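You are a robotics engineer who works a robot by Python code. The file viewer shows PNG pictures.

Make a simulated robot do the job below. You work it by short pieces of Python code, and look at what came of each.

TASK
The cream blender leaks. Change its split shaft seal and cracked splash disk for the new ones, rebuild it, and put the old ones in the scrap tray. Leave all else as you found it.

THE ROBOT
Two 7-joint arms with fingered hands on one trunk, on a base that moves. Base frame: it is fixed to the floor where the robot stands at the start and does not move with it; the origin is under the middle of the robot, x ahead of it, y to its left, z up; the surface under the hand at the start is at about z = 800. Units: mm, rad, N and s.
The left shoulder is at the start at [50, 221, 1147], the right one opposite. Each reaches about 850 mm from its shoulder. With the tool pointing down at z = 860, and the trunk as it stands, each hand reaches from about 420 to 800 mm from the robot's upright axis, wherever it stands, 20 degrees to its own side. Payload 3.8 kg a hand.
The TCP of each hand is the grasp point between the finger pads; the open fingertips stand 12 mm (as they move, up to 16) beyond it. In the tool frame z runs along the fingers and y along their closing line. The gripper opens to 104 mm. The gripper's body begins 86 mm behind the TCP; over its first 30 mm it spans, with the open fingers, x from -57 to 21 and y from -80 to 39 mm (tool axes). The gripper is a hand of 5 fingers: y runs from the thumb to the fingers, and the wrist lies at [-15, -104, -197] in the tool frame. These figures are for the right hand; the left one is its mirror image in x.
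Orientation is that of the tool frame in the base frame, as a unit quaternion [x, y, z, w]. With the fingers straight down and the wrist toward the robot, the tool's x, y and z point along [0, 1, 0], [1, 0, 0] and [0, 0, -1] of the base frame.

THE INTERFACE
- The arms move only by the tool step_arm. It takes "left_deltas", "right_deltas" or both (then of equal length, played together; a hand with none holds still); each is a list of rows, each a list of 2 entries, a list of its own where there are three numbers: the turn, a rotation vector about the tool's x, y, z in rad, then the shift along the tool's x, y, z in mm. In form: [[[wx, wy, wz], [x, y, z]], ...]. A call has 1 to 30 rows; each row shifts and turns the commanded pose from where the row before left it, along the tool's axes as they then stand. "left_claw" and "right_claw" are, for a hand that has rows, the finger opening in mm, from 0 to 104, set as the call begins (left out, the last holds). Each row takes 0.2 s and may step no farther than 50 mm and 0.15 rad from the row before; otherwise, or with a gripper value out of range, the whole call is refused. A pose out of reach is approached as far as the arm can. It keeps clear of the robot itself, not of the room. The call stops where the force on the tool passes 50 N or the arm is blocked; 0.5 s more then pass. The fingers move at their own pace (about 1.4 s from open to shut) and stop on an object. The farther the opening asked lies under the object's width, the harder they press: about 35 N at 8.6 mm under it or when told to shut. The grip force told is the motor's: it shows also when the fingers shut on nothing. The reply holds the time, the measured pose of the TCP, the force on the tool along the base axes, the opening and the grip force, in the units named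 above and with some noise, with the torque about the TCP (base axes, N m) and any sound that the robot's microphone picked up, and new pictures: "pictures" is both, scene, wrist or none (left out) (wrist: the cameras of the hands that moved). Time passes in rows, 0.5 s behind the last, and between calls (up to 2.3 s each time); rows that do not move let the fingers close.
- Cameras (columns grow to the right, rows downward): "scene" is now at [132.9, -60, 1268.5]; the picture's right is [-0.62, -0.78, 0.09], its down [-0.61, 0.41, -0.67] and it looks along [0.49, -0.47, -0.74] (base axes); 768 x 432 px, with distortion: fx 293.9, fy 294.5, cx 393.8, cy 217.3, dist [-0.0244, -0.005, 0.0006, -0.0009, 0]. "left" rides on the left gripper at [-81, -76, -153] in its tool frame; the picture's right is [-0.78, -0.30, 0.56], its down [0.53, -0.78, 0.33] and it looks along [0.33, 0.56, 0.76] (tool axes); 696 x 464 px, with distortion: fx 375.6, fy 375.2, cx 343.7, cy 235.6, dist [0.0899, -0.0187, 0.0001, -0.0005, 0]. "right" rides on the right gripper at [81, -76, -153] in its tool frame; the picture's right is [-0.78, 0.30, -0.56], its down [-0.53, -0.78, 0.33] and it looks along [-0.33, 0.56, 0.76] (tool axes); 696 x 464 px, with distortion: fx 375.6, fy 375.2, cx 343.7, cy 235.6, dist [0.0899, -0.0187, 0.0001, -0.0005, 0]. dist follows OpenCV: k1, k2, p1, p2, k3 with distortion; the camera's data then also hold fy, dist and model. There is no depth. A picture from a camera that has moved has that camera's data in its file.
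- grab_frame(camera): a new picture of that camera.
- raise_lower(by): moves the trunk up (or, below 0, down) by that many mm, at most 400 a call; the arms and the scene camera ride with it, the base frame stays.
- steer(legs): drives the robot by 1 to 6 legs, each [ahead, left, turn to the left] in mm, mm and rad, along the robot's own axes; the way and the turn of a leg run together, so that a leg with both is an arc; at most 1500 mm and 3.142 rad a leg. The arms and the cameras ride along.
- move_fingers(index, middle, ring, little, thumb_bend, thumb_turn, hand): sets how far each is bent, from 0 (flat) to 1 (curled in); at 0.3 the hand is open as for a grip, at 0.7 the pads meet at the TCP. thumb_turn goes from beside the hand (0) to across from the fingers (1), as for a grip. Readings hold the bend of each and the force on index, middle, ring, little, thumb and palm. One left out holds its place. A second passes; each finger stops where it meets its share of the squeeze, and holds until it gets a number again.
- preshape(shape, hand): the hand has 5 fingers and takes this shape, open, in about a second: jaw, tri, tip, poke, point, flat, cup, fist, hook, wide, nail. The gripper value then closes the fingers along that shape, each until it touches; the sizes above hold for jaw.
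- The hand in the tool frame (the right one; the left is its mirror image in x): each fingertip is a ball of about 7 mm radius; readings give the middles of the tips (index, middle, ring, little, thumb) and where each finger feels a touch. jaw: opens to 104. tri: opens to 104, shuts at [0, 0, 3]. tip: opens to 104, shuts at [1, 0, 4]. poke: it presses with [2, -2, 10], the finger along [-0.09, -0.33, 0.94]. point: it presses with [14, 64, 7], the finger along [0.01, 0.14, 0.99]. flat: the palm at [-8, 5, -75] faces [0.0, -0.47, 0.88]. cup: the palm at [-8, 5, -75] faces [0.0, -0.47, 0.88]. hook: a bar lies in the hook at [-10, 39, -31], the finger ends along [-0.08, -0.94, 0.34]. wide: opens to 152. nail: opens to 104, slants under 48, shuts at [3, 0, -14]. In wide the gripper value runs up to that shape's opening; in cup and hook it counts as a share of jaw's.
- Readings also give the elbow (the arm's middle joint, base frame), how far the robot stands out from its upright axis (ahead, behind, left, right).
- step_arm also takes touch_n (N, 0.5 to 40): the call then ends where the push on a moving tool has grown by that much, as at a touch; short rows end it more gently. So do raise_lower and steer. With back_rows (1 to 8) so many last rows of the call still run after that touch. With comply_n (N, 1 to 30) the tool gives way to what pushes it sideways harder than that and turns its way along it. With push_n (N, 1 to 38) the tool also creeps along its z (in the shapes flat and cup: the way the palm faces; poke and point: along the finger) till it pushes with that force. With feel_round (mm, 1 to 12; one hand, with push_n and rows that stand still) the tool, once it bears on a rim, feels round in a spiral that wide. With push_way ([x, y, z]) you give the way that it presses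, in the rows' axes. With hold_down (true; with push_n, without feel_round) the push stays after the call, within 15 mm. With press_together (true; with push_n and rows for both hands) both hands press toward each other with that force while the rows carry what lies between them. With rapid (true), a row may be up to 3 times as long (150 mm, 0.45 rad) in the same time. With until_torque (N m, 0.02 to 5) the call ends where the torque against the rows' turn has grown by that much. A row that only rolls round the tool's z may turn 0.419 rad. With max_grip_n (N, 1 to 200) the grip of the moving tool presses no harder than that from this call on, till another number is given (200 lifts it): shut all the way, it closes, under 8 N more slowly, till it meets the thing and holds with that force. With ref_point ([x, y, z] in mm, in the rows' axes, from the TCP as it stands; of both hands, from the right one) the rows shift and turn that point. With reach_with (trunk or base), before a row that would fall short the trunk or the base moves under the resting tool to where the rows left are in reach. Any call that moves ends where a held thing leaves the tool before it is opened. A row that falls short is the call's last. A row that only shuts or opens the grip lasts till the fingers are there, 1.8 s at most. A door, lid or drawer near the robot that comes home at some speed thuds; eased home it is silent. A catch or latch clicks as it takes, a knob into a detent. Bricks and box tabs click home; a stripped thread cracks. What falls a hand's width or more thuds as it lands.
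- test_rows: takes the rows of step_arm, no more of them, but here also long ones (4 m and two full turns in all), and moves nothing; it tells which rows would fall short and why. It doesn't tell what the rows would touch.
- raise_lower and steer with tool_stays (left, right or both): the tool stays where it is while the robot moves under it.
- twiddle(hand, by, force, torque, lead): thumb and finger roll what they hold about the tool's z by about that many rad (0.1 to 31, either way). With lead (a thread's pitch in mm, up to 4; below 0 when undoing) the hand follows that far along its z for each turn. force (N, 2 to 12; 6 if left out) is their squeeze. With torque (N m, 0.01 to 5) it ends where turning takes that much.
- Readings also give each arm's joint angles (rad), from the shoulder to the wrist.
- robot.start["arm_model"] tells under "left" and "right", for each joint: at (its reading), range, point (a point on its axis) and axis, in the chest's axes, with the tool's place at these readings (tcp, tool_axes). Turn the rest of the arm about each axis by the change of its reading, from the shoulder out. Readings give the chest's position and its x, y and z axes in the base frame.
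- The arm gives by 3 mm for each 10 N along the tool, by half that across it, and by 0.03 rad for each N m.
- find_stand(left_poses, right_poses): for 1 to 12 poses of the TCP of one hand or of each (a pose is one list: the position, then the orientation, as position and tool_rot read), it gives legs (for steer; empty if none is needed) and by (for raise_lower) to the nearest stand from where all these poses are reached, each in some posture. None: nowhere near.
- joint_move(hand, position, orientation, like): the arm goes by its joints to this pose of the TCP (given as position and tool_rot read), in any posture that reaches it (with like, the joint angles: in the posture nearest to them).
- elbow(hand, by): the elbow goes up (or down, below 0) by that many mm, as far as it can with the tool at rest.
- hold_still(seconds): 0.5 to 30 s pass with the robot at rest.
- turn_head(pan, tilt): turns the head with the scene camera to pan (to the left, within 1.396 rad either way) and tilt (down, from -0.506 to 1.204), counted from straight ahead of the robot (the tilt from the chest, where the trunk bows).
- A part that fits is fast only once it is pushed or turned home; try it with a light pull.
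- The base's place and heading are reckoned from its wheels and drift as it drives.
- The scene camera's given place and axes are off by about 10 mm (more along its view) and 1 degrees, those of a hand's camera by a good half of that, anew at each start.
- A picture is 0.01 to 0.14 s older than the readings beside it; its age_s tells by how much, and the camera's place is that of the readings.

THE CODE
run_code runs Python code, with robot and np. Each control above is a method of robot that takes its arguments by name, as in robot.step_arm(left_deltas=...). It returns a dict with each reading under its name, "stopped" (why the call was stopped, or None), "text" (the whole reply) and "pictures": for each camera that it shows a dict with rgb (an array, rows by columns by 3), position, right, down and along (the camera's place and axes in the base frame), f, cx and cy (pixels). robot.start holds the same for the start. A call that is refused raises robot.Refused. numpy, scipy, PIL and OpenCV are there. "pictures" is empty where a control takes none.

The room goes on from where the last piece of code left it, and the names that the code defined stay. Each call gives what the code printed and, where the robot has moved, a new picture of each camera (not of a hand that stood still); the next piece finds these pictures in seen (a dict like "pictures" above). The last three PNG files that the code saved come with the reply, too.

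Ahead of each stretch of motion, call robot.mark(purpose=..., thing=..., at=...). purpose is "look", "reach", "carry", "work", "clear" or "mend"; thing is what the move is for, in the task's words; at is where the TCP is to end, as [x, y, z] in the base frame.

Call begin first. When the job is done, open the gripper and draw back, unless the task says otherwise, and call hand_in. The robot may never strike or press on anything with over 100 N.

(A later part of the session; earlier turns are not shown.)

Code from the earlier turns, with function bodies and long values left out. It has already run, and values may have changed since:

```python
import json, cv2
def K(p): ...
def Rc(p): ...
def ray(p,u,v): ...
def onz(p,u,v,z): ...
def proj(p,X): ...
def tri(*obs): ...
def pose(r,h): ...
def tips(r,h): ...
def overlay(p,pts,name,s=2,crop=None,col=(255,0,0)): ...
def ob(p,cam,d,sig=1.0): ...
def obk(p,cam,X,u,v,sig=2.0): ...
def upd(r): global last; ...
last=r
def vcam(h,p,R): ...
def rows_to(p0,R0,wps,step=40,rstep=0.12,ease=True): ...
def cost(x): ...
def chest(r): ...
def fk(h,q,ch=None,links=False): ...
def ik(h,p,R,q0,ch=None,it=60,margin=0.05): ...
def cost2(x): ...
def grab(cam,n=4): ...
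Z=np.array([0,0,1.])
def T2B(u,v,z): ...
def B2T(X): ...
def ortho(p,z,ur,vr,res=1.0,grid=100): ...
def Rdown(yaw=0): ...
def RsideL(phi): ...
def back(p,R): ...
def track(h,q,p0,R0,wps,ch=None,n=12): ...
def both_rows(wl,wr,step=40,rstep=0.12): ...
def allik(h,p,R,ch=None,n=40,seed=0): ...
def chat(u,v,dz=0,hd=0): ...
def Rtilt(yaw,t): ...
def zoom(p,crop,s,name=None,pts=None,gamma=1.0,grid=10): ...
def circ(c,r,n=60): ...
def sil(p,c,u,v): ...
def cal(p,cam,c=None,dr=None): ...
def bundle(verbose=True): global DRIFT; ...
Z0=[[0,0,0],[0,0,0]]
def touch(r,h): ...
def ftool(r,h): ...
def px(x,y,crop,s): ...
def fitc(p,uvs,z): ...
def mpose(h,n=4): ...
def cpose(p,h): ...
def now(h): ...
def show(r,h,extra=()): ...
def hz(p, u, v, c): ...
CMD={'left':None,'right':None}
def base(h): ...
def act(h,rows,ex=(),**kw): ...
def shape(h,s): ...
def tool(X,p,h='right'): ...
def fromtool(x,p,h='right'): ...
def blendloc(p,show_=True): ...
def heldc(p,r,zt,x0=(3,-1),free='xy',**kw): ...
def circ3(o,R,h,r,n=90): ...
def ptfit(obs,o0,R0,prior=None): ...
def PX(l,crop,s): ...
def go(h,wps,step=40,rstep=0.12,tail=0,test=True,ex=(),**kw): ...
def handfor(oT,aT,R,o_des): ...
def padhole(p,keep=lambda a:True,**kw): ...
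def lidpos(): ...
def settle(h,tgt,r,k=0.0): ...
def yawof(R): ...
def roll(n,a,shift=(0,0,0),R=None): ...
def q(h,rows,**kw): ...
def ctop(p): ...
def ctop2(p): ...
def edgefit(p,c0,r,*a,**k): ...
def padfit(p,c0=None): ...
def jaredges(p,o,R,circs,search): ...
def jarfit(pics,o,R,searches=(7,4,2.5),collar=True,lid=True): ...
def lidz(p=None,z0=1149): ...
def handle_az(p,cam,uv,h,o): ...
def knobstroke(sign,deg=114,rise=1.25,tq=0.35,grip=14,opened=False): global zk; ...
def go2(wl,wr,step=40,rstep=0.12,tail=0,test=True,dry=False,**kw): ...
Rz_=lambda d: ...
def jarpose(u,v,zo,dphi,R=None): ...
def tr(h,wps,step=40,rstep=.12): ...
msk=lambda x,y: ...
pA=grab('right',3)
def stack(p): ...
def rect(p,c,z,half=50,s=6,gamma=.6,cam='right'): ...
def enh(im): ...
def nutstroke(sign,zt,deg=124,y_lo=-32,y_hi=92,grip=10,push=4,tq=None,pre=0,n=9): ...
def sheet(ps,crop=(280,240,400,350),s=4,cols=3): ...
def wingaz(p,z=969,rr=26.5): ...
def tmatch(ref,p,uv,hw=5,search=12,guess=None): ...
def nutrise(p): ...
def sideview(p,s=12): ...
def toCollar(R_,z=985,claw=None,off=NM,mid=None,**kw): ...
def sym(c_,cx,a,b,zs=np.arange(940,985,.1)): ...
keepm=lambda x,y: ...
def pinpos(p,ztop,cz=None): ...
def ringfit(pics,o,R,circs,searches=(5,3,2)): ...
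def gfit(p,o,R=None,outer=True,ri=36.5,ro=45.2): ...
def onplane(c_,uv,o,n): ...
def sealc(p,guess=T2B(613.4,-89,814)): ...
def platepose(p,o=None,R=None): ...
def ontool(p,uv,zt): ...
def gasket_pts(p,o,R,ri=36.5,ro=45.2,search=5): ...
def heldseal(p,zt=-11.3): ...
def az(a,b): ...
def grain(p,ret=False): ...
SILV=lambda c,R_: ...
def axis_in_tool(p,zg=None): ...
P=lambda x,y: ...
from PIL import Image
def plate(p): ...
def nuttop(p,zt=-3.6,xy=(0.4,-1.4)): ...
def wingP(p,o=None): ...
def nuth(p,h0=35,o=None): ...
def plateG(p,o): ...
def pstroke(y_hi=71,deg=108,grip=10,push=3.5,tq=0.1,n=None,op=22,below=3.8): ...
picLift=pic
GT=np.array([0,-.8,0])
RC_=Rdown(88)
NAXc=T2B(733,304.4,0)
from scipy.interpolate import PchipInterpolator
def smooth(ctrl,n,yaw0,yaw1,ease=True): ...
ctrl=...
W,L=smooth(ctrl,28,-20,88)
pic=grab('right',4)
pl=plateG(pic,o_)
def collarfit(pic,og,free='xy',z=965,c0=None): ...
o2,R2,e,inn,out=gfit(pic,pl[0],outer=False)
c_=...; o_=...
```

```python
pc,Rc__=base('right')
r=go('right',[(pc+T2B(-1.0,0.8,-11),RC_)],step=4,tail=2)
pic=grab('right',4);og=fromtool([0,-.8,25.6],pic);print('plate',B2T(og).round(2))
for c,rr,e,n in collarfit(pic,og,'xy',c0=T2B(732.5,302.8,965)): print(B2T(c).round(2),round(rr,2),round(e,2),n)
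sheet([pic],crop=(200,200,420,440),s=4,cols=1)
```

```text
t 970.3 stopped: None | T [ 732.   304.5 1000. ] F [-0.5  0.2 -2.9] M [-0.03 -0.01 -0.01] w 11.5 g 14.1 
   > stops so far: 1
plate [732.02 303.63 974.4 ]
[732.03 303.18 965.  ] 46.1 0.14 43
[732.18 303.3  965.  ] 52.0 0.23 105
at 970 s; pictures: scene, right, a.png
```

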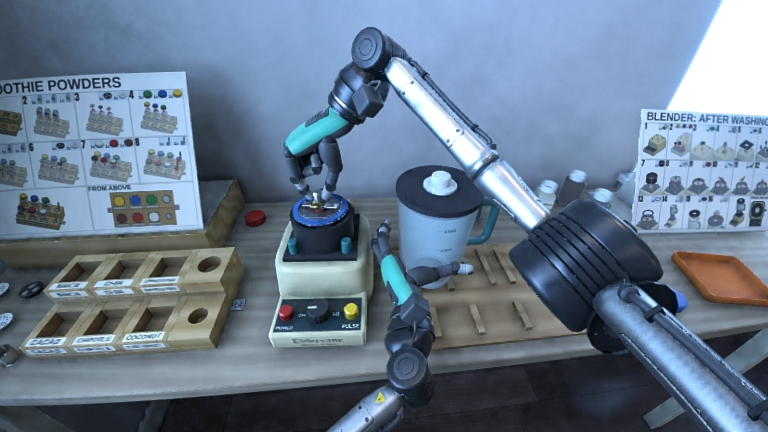

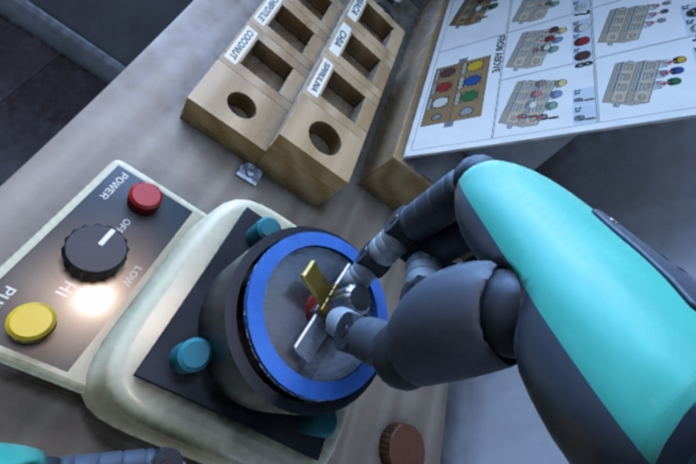

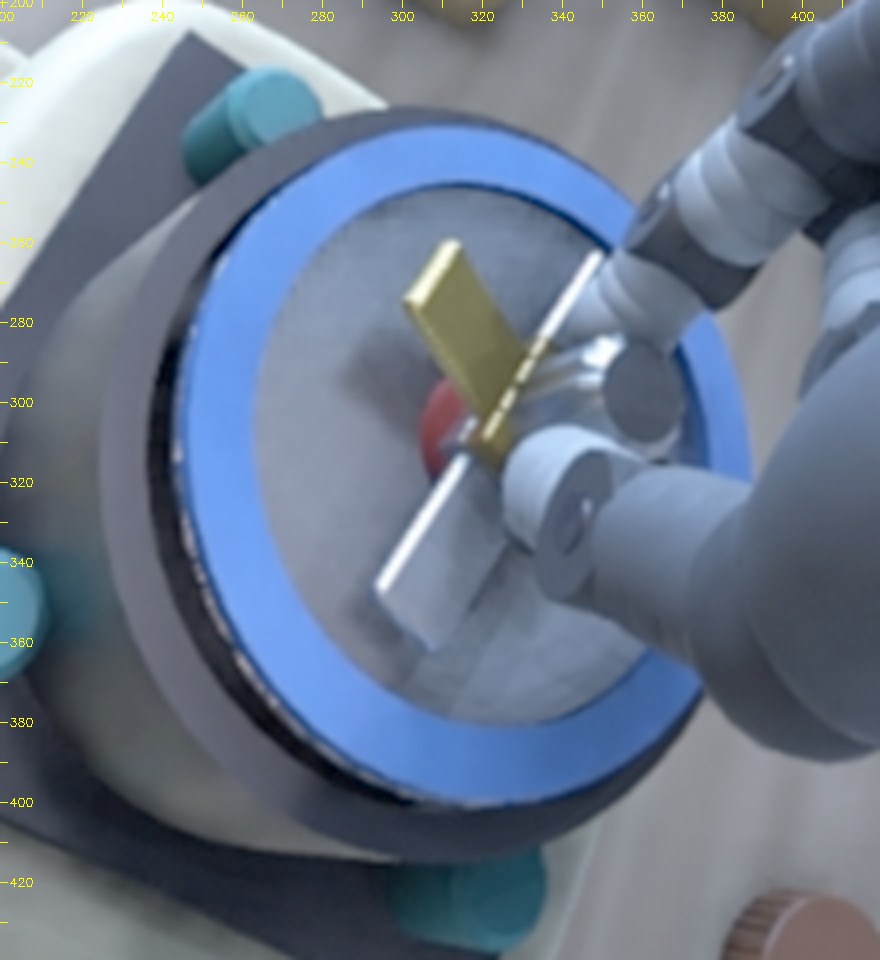

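```python
r=act('right',[[[0,0,0],[0,-0.2,2.5]]]+[[[0,0,0],[0,0,2.5]]]*11,touch_n=2,ex=['finger forces'])
pic=grab('right',4);og=fromtool([0,-.8,25.6],pic);print('plate',B2T(og).round(2),stack(pic)[1:],B2T(stack(pic)[0]));picIn=pic
o2,R2,e,inn,out=gfit(pic,og,outer=False);print(B2T(o2),tool(o2,pic),B2T(R2.apply(Z)),e,len(inn))
sheet([pic,pA],crop=(230,200,420,420),s=4,cols=2)
```

```text
t 973.4 stopped: stopped in row 12 (right hand): the force on the tool changed by as much as was asked; the commanded pose now lies on the row's line, as far along as the tool got | T [735.2 305.1 973.7] F [-1.2 -0.5 -1.2] M [ 0.01 -0.    0.  ] w 11.7 g 14.4 finger forces=[12.5, 0.0, 0.0, 0.0, 12.8, 0.0]
   > stops so far: 1
plate [735.17 304.29 948.11] (array([ 0.1, -2. ,  9.3]), 0.18, 98) [735.02 303.15 964.38]
[735.03 303.72 949.09] [ 0.12 -1.37 24.62] [ 0.01 -0.01  1.  ] 0.5899843575106068 32
at 973 s; pictures: scene, right, a.png
```

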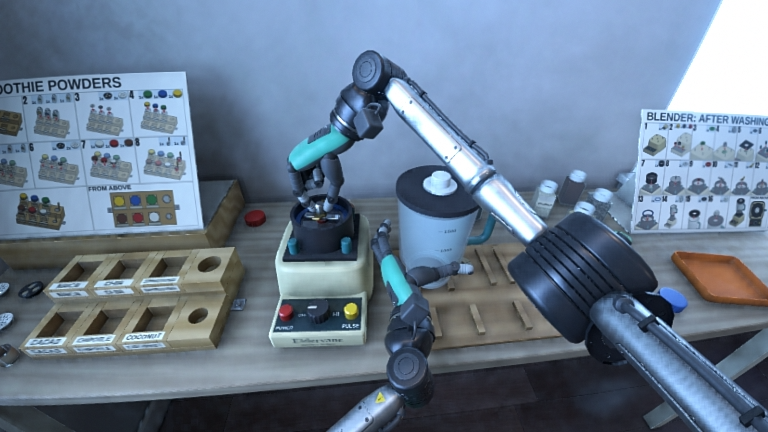

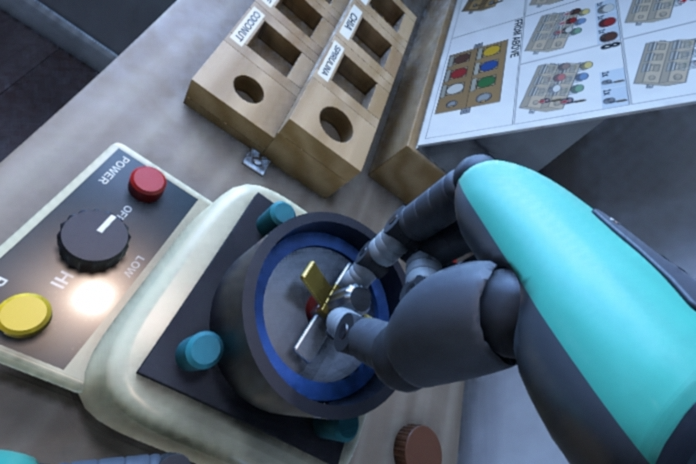

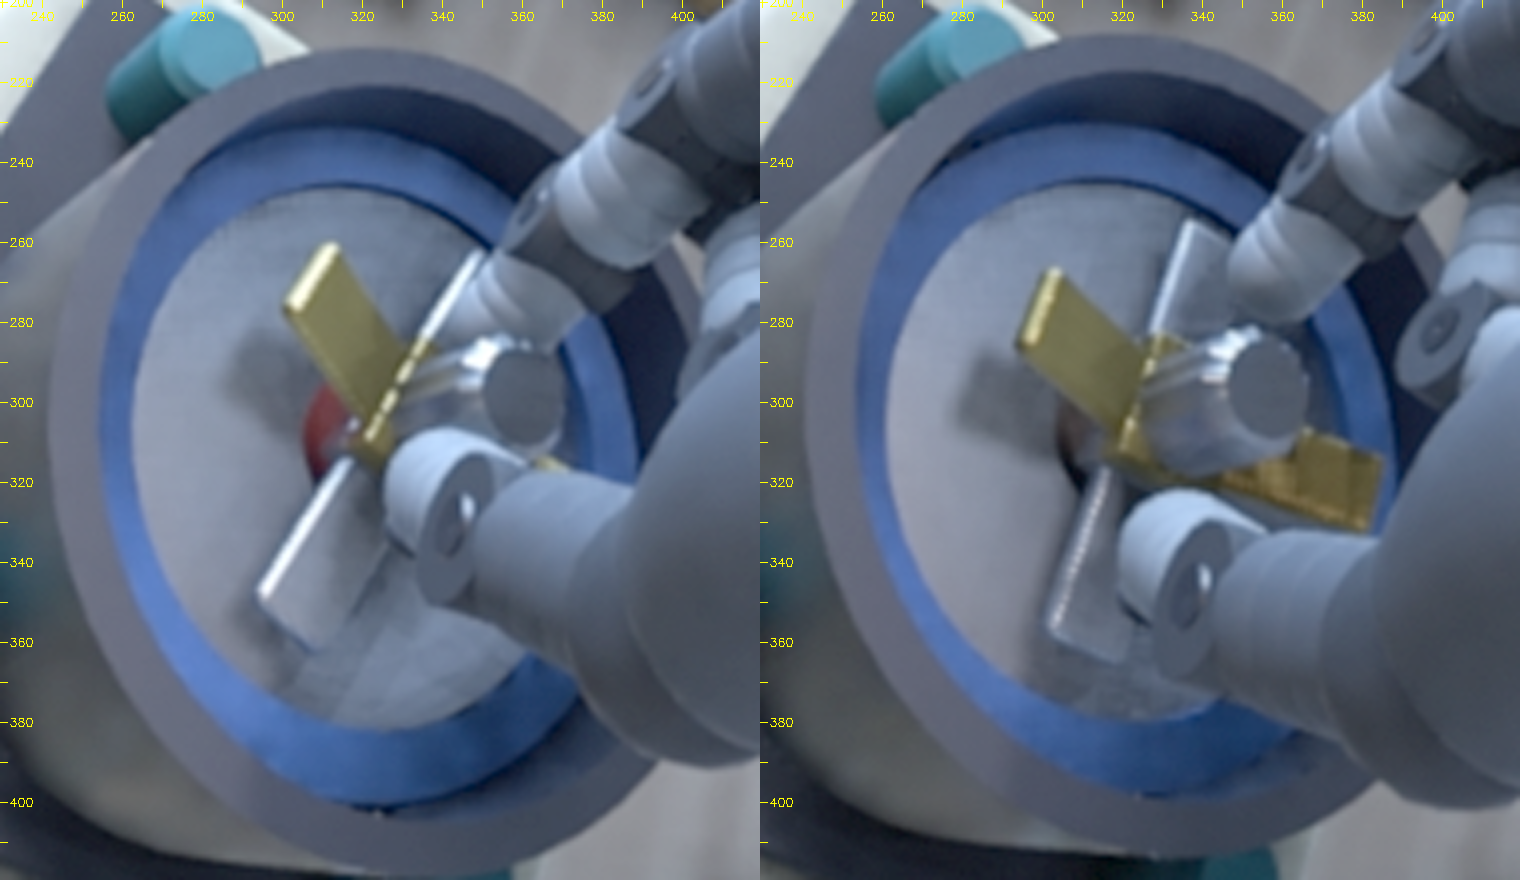

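```python
robot.mark(purpose='work',thing='cap nut',at=list(map(float,now('right')[0])))
R_=now('right')[1]
r=q('right',[[[0,0,0],list(map(float,R_.inv().apply(T2B(-1.2,0,0))))],Z0,Z0,Z0],claw=0,max_grip_n=30,push_n=6)
show(r,'right',['fingertips','finger forces']);a0=grab('right',3);print(stack(a0)[1:],wingaz(a0))
r=q('right',[[[0,0,np.radians(6)],[0,0,0]]]*16,push_n=6,until_torque=0.15)
show(r,'right',['fingertips','finger forces']);a1=grab('right',3);print(yawof(now('right')[1]),stack(a1)[1:],wingaz(a1),r['right_torque'],touch(r,'right'))
sheet([a0,a1],crop=(230,200,420,420),s=4,cols=2)
```

```text
t 974.4 stopped: None | T [732.7 303.6 972.2] F [ 2.6 -1.6  4.1] M [ 0.08 -0.05 -0.01] w 9.9 g 30.1 fingertips=[[1.0, 11.4, 2.9], [-9.7, -2.8, -57.3], [-24.8, -5.0, -66.0], [-35.7, -6.1, -70.1], [0.3, -12.1, 1.6]] finger forces=[27.3, 0.0, 0.1, 0.1, 27.5, 0.0]
   > stops so far: 1
(array([ 4.2, -2.4, -0.6]), 0.77, 42) 176.5
t 978.8 stopped: None | T [732.7 303.5 972.1] F [-0.2 -0.3  2.4] M [-0.02 -0.05  0.04] w 9.0 g 29.8 fingertips=[[1.1, 9.6, 2.9], [-9.7, -2.8, -57.3], [-24.8, -5.0, -66.0], [-35.7, -6.1, -70.1], [3.8, -11.6, 2.2]] finger forces=[29.4, 0.0, 0.0, 0.0, 29.6, 0.1]
   > stops so far: 1
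-8.138984936580329 (array([-0.5, -0.1,  6.8]), 0.28, 78) 91.5 [-0.04, -0.04, 0.04] ['right_touch: [[1.0, 7.2, 3.1], -, -, -, [3.2, -7.4, 1.8]]']
at 979 s; pictures: scene, right, a.png
```

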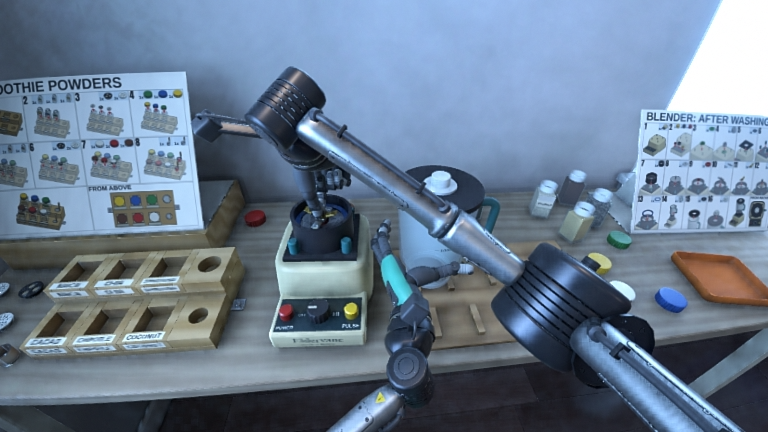

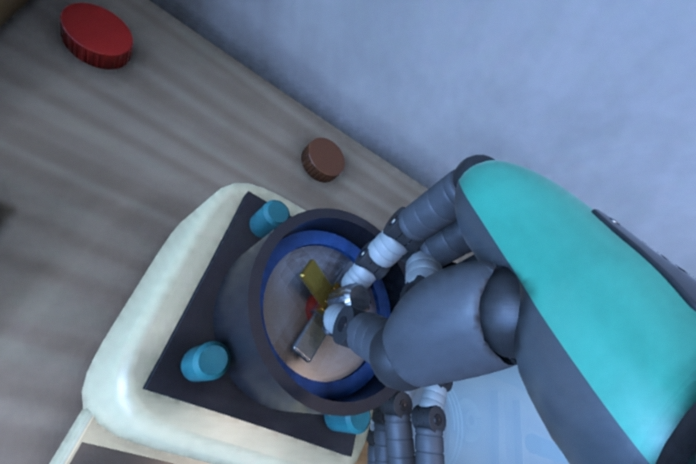

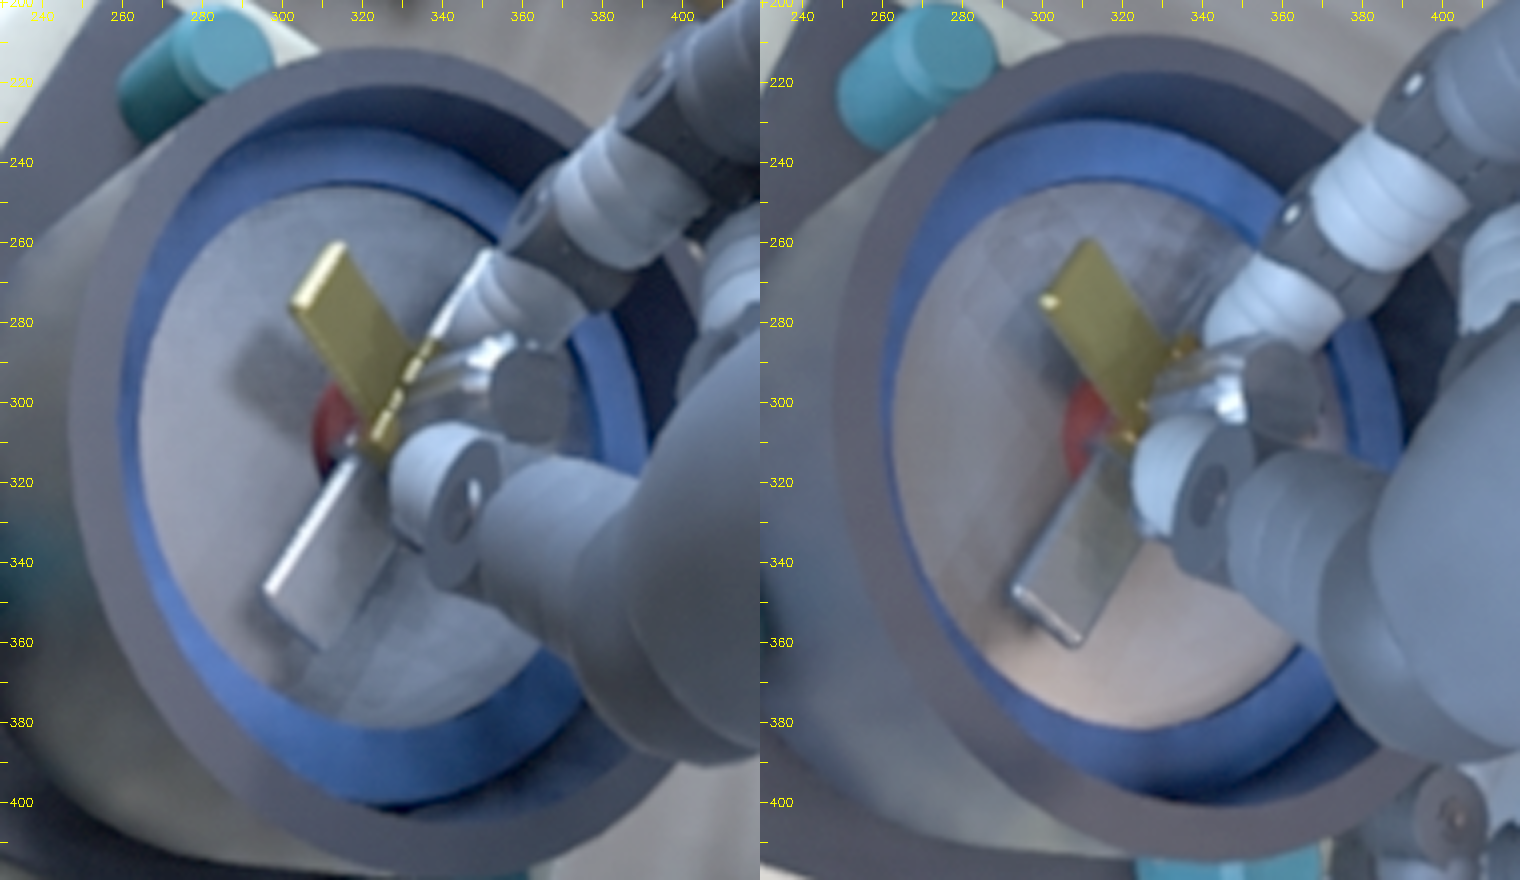

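```python
r=q('right',[Z0]*5,claw=0,max_grip_n=36,push_n=15)
show(r,'right',['fingertips','finger forces']);b0=grab('right',3);print(stack(b0)[1:],wingaz(b0),r['right_torque'])
r=q('right',[[[0,0,np.radians(2)],[0,0,0]]]*12,push_n=15,until_torque=0.15)
show(r,'right',['fingertips','finger forces']);b1=grab('right',3);print(yawof(now('right')[1]),stack(b1)[1:],wingaz(b1),r['right_torque'],touch(r,'right'))
sheet([b0,b1],crop=(230,200,420,420),s=4,cols=2)
```

```text
t 980.0 stopped: None | T [731.  304.6 970.9] F [-0.9 -0.7 12.8] M [ 0.   -0.01  0.04] w 10.4 g 35.2 fingertips=[[1.2, 10.9, 3.3], [-9.7, -2.8, -57.3], [-24.8, -5.0, -66.0], [-35.7, -6.1, -70.1], [2.6, -10.4, 2.7]] finger forces=[31.5, 0.0, 0.1, 0.0, 33.2, 0.0]
   > stops so far: 1
(array([-0.9,  0.9,  5.4]), 0.3, 73) 91.0 [0.0, -0.01, 0.04]
t 982.9 stopped: None | T [733.2 307.1 969.7] F [ 0.9  2.7 12.7] M [-0.05 -0.08  0.13] w 10.5 g 35.3 fingertips=[[2.5, 10.5, 3.1], [-9.7, -2.8, -57.3], [-24.8, -5.0, -66.0], [-35.7, -6.1, -70.1], [-4.2, -9.7, 0.6]] finger forces=[34.8, 0.0, 0.0, 0.0, 35.4, 0.1]
   > stops so far: 1
-31.781630968293083 (array([-3.2,  1.5,  3.8]), 0.76, 36) 87.5 [-0.08, -0.05, 0.13] ['right_touch: [[1.1, 8.0, 3.2], -, -, -, [-1.1, -6.9, 1.4]]']
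at 983 s; pictures: scene, right, a.png
```

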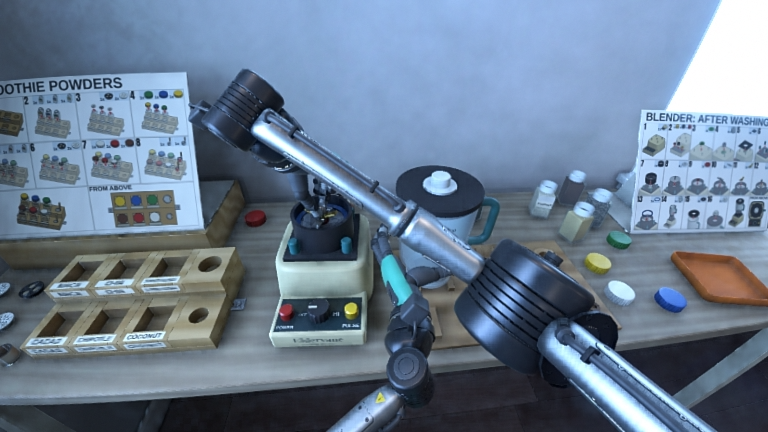

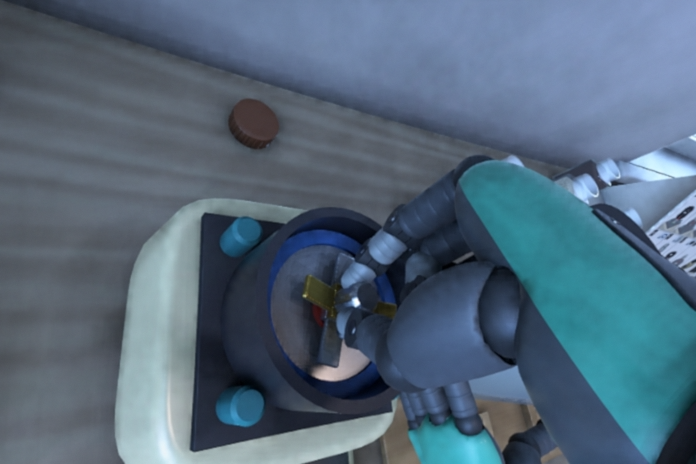

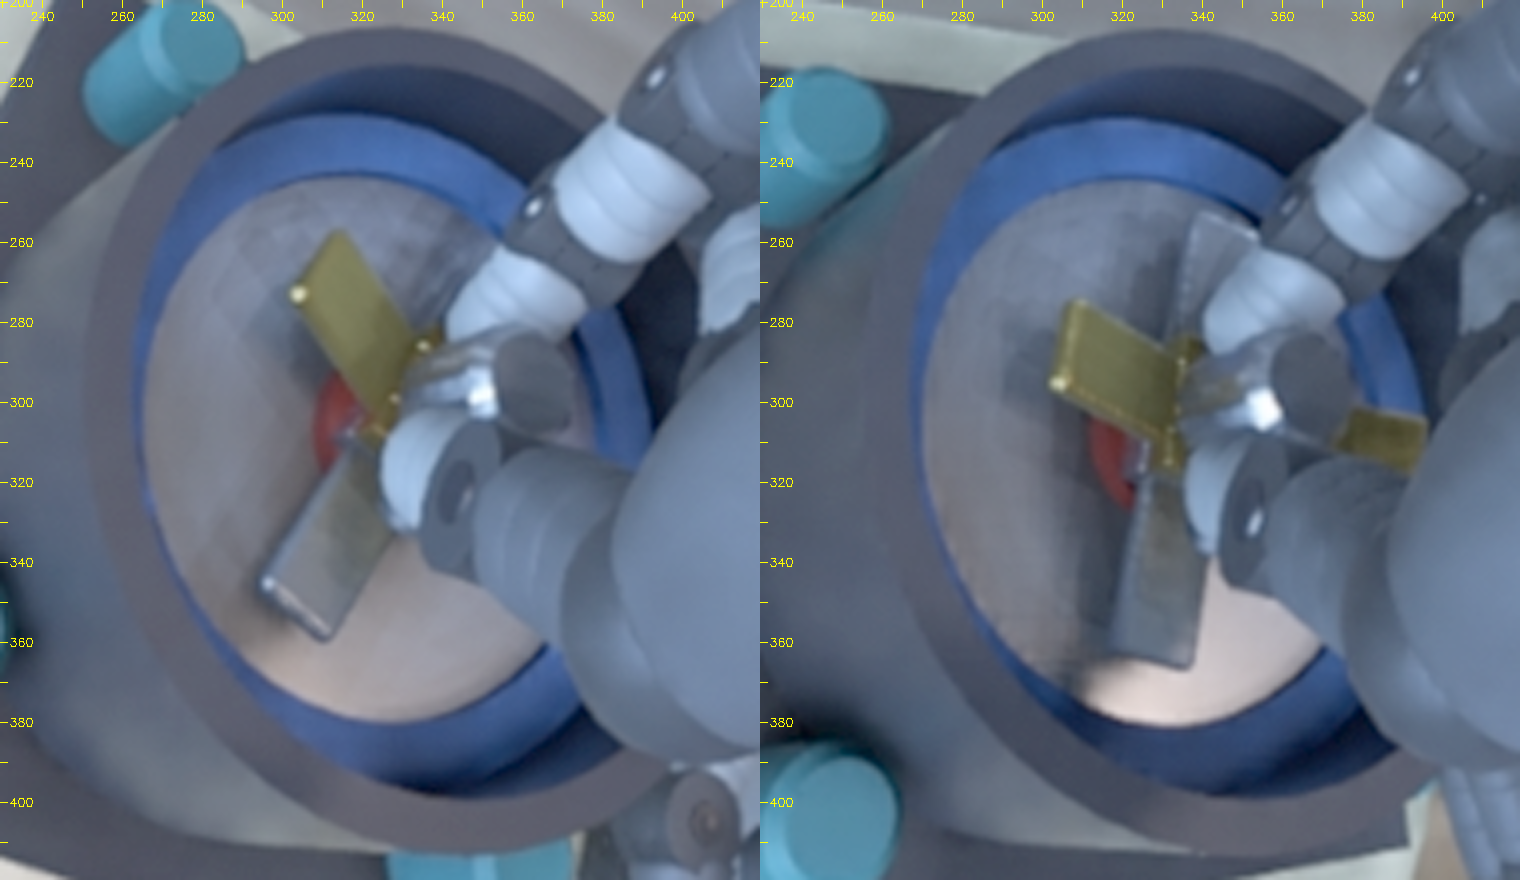

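```python
r=q('right',[[[0,0,-0.12],[0,0,-2.5]],[[0,0,-0.12],[0,0,-2.5]],Z0,Z0],claw=22)
p,R=now('right');pic=grab('right',3);print(B2T(p).round(1),yawof(R),r['right_gripper_width'],B2T(r['right_wrist_force']))
pl=plateG(pic,T2B(733,304.4,949));o2,R2,e,inn,out=gfit(pic,T2B(733,304.4,949),outer=False);nh=nuth(pic,31,o2);print(pl[1:],tool(o2,pic),B2T(o2),nh,stack(pic))
sheet([pic],crop=(230,200,420,420),s=4,cols=1)
```

```text
[733.3 305.  965.6] -18.327742352869496 21.3 [ 1.23 -0.53 -0.2 ]
(array([-0.9,  0.6, 21.3]), array([-0.07,  0.03]), np.float64(1.38), 38) [ 1.42 -2.95 11.38] [730.89 307.2  954.22] (np.float64(28.89), 0.5, 26, array([369.2, 294.5])) (array([792.82, -28.7 , 965.44]), array([-1.2, -0.1,  0.2]), 0.31, 70)
at 985 s; pictures: scene, right, a.png
```

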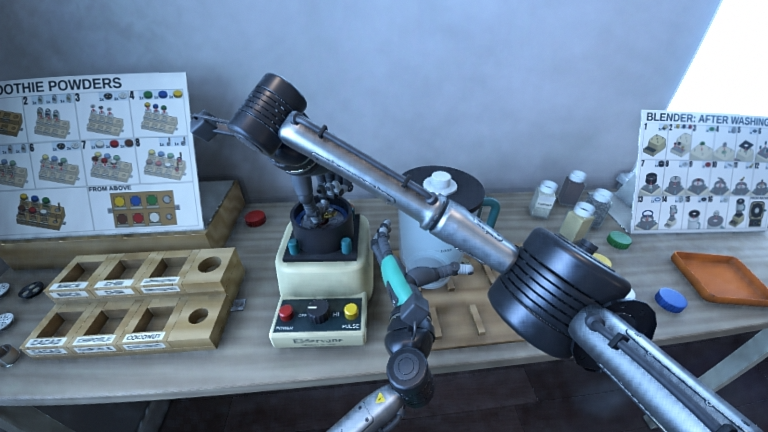

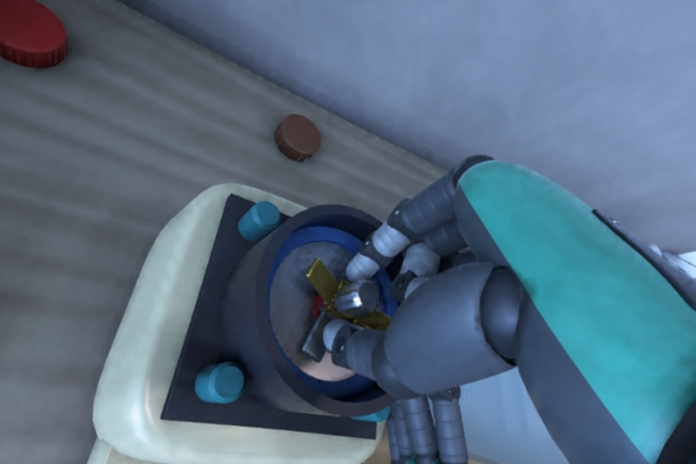

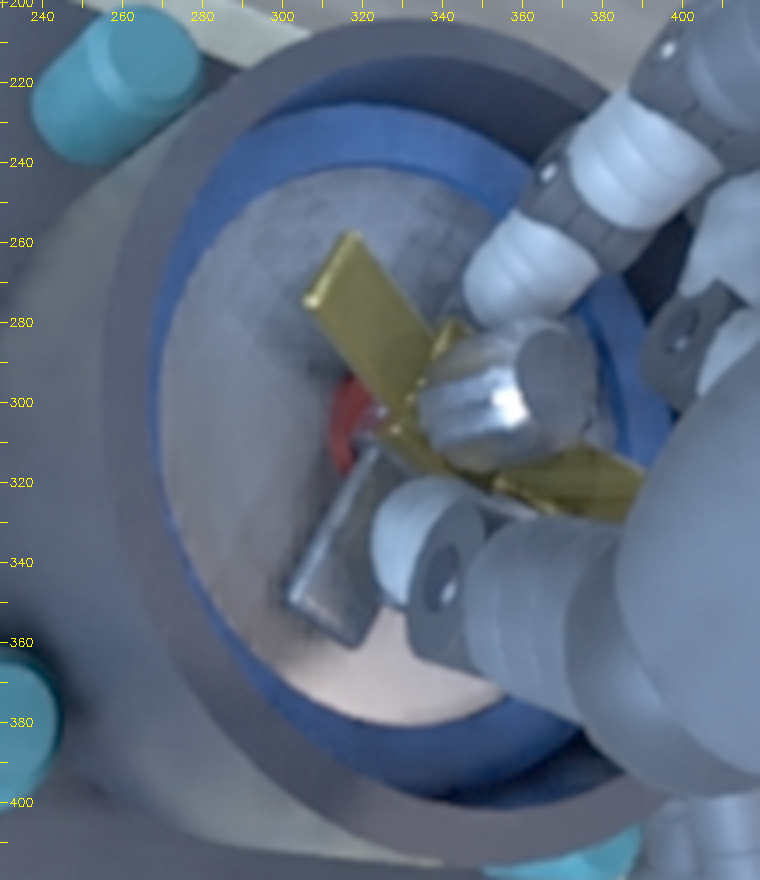

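```python
p,R=now('right')
rows=[[[0,0,0],[-0.5,0.2,-5.]]]+roll(3,-np.radians(43)/3,Z*5.5,R)+[Z0]
r=q('right',rows,claw=22)
p,R=now('right');pic=grab('right',4);print(B2T(p).round(1),yawof(R),r['right_gripper_width'],B2T(r['right_wrist_force']))
st=stack(pic);print(st[1:],B2T(st[0]),nuttop(pic,-3.5,(0,-1))[1:],wingaz(pic));picPreTight=pic
sheet([pic,pA],crop=(230,200,420,420),s=4,cols=2)
```

```text
[732.9 305.1 974.6] 24.490983901819625 21.1 [-0.14 -0.17  0.7 ]
(array([-1.5, -0.9, 11. ]), 0.18, 90) [732.74 303.35 963.54] (array([-0.4, -0.7, -3.5]), 0.31, 35) 74.0
at 986 s; pictures: scene, right, a.png
```

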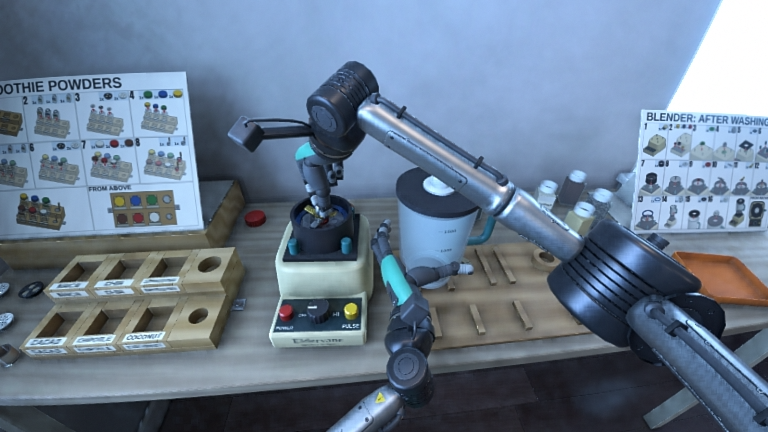

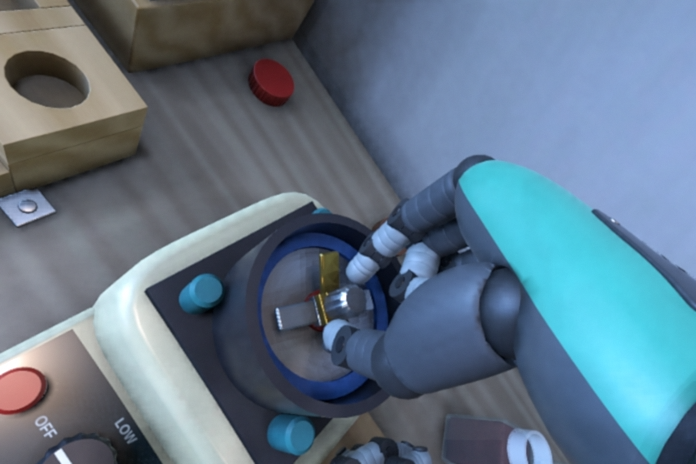

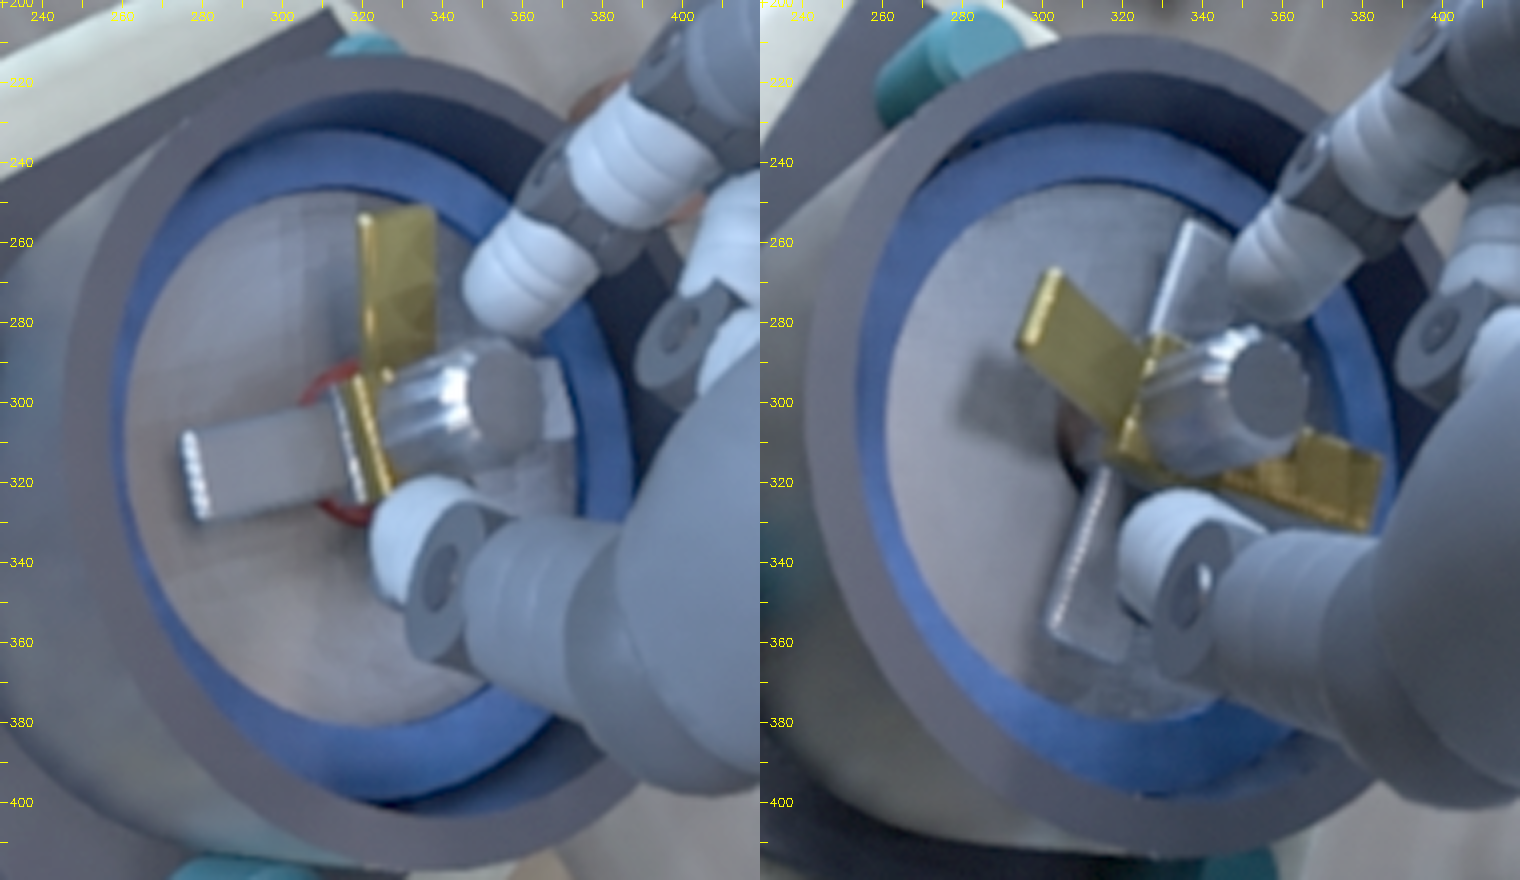

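```python
r=q('right',[[[0,0,0],[-0.4,0,0]],Z0,Z0,Z0],claw=0,max_grip_n=36)
r=q('right',[Z0]*5,push_n=15)
show(r,'right',['fingertips','finger forces']);b0=grab('right',3);print(stack(b0)[1:],wingaz(b0),r['right_torque'])
r=q('right',[[[0,0,np.radians(3)],[0,0,0]]]*17,push_n=15,until_torque=0.17)
show(r,'right',['fingertips','finger forces']);b1=grab('right',3);print(yawof(now('right')[1]),stack(b1)[1:],wingaz(b1),r['right_torque'],touch(r,'right'))
sheet([b0,b1],crop=(270,230,410,370),s=5,cols=2)
```

```text
t 989.5 stopped: None | T [732.5 304.3 972.4] F [-1.7 -1.4 15.5] M [ 0.01 -0.09  0.05] w 9.9 g 34.4 fingertips=[[0.7, 12.5, 3.1], [-8.1, -2.4, -59.3], [-25.5, -4.3, -66.7], [-37.0, -6.8, -71.0], [-2.1, -9.4, 1.7]] finger forces=[33.0, 0.1, 0.0, 0.1, 38.6, 0.1]
   > stops so far: 1
(array([-1.1,  0.1,  6.8]), 0.24, 97) 78.0 [-0.03, -0.08, 0.05]
t 994.2 stopped: stopped in row 13 (right hand): the torque grew by the amount asked; the commanded pose is now the measured one | T [740.3 299.  973.6] F [ 3.  -8.2 10.2] M [0.27 0.47 0.11] w 7.4 g 34.6 fingertips=[[4.7, -10.4, -7.1], [-8.5, -2.0, -57.8], [-25.5, -4.3, -66.7], [-37.0, -6.8, -71.0], [18.2, 25.3, -18.8]] finger forces=[4.9, 0.1, 0.1, 0.1, 0.1, 0.0]
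   > stops so far: 1
-11.0040040930793 (array([ 0.6, -9.1,  9.3]), 0.71, 39) 47.0 [0.44, 0.32, 0.11] ['right_touch: [[6.0, -10.9, 0.2], -, -, -, -]']
at 995 s; pictures: scene, right, a.png
```

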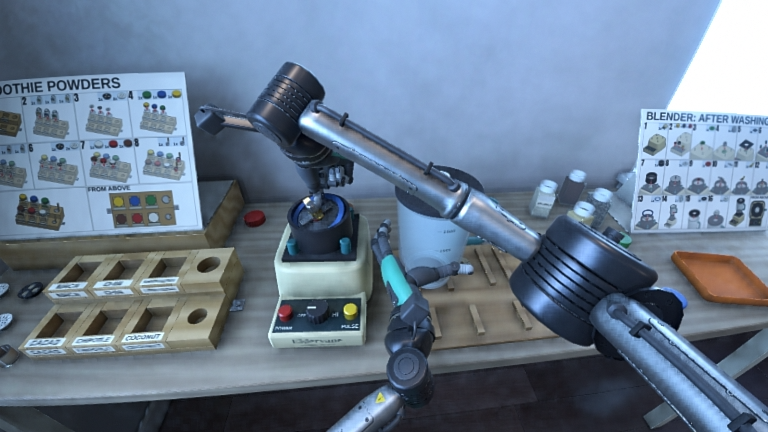

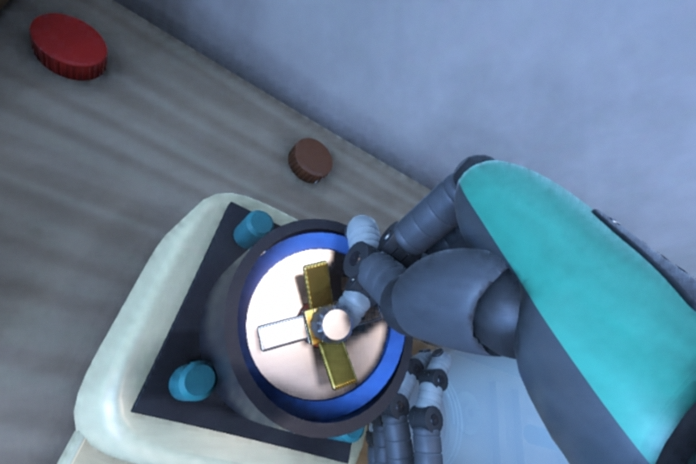

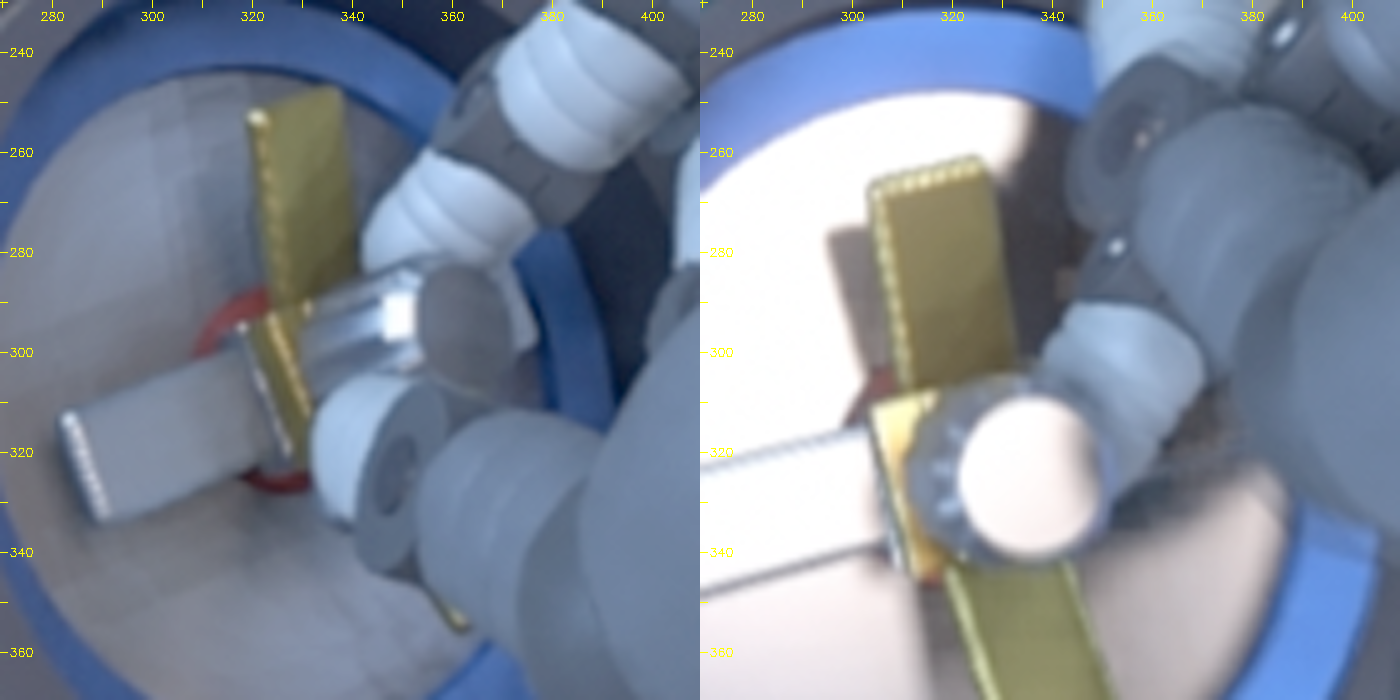

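```python
pS=grab('scene',4);pR=grab('right',4);pL=grab('left',4)
print(last['text'])
a=zoom(pS,(270,150,390,270),7,gamma=.7);b=zoom(pR,(200,190,440,450),3.5,gamma=.8)
H=max(a.shape[0],b.shape[0]);pad=lambda im:np.vstack([im,np.zeros((H-im.shape[0],im.shape[1],3),np.uint8)])
Image.fromarray(np.hstack([pad(a),pad(b)])).save('a.png');Image.fromarray(pL['rgb']).save('l.png')
```

```text
time_s: 994.2
left_position: [679.6, -179.9, 920.2]
left_tool_rot: [0.394, 0.561, -0.412, 0.6]
left_wrist_force: [-0.6, 0.0, 0.2]
left_torque: [-0.02, -0.01, -0.05]
left_gripper_width: 151.3
left_gripper_force: 0.0
left_shape: wide
left_bend: [0.14, 0.16, 0.13, 0.0, 0.0, 1.0]
left_finger forces: [0.0, 0.0, 0.0, 0.0, 0.0, 0.0]
left_fingertips: [[-5.8, 82.4, -13.4], [10.5, 83.2, -13.0], [27.4, 83.5, -17.1], [46.1, 77.0, -38.4], [0.1, -82.8, -14.8]]
left_joint angles: [0.508, 0.033, -1.011, 1.651, -1.159, -0.92, 2.93]
left_elbow: [473.4, 293.6, 848.3]
right_position: [797.7, -35.8, 973.2]
right_tool_rot: [0.889, 0.457, 0.007, 0.001]
right_wrist_force: [-0.7, -8.7, 10.2]
right_torque: [0.44, 0.32, 0.11]
right_gripper_width: 7.4
right_gripper_force: 34.6
right_shape: tip
right_bend: [0.77, 1.0, 1.0, 1.0, 0.89, 0.94]
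right_finger forces: [4.9, 0.1, 0.1, 0.1, 0.1, 0.0]
right_fingertips: [[4.7, -10.4, -7.1], [-8.5, -2.0, -57.8], [-25.5, -4.3, -66.7], [-37.0, -6.8, -71.0], [18.2, 25.3, -18.8]]
right_touch: [[6.0, -10.9, 0.2], -, -, -, -]
right_joint angles: [1.468, 0.101, -1.072, 1.41, 0.546, -1.752, 1.166]
right_elbow: [454.0, -170.0, 1052.4]
right joints allow a turn about the tool's z of: [1.047, -2.094]
trunk travel left (down, up): [-200.0, 256.0]
robot x, y, heading: [231.5, 177.6, -0.433]
stands out: [644.0, 382.0, 343.0, 330.0]
chest position: [254.4, 166.3, 1125.4]
chest axes: [[0.8952, -0.4101, -0.1742], [0.4168, 0.909, 0.0017], [0.1577, -0.0741, 0.9847]]
head pan, tilt: [-0.12, 0.499]
stops so far: 1
stopped in row 13 (right hand): the torque grew by the amount asked; the commanded pose is now the measured one
at 998 s; pictures: a.png, l.png
```

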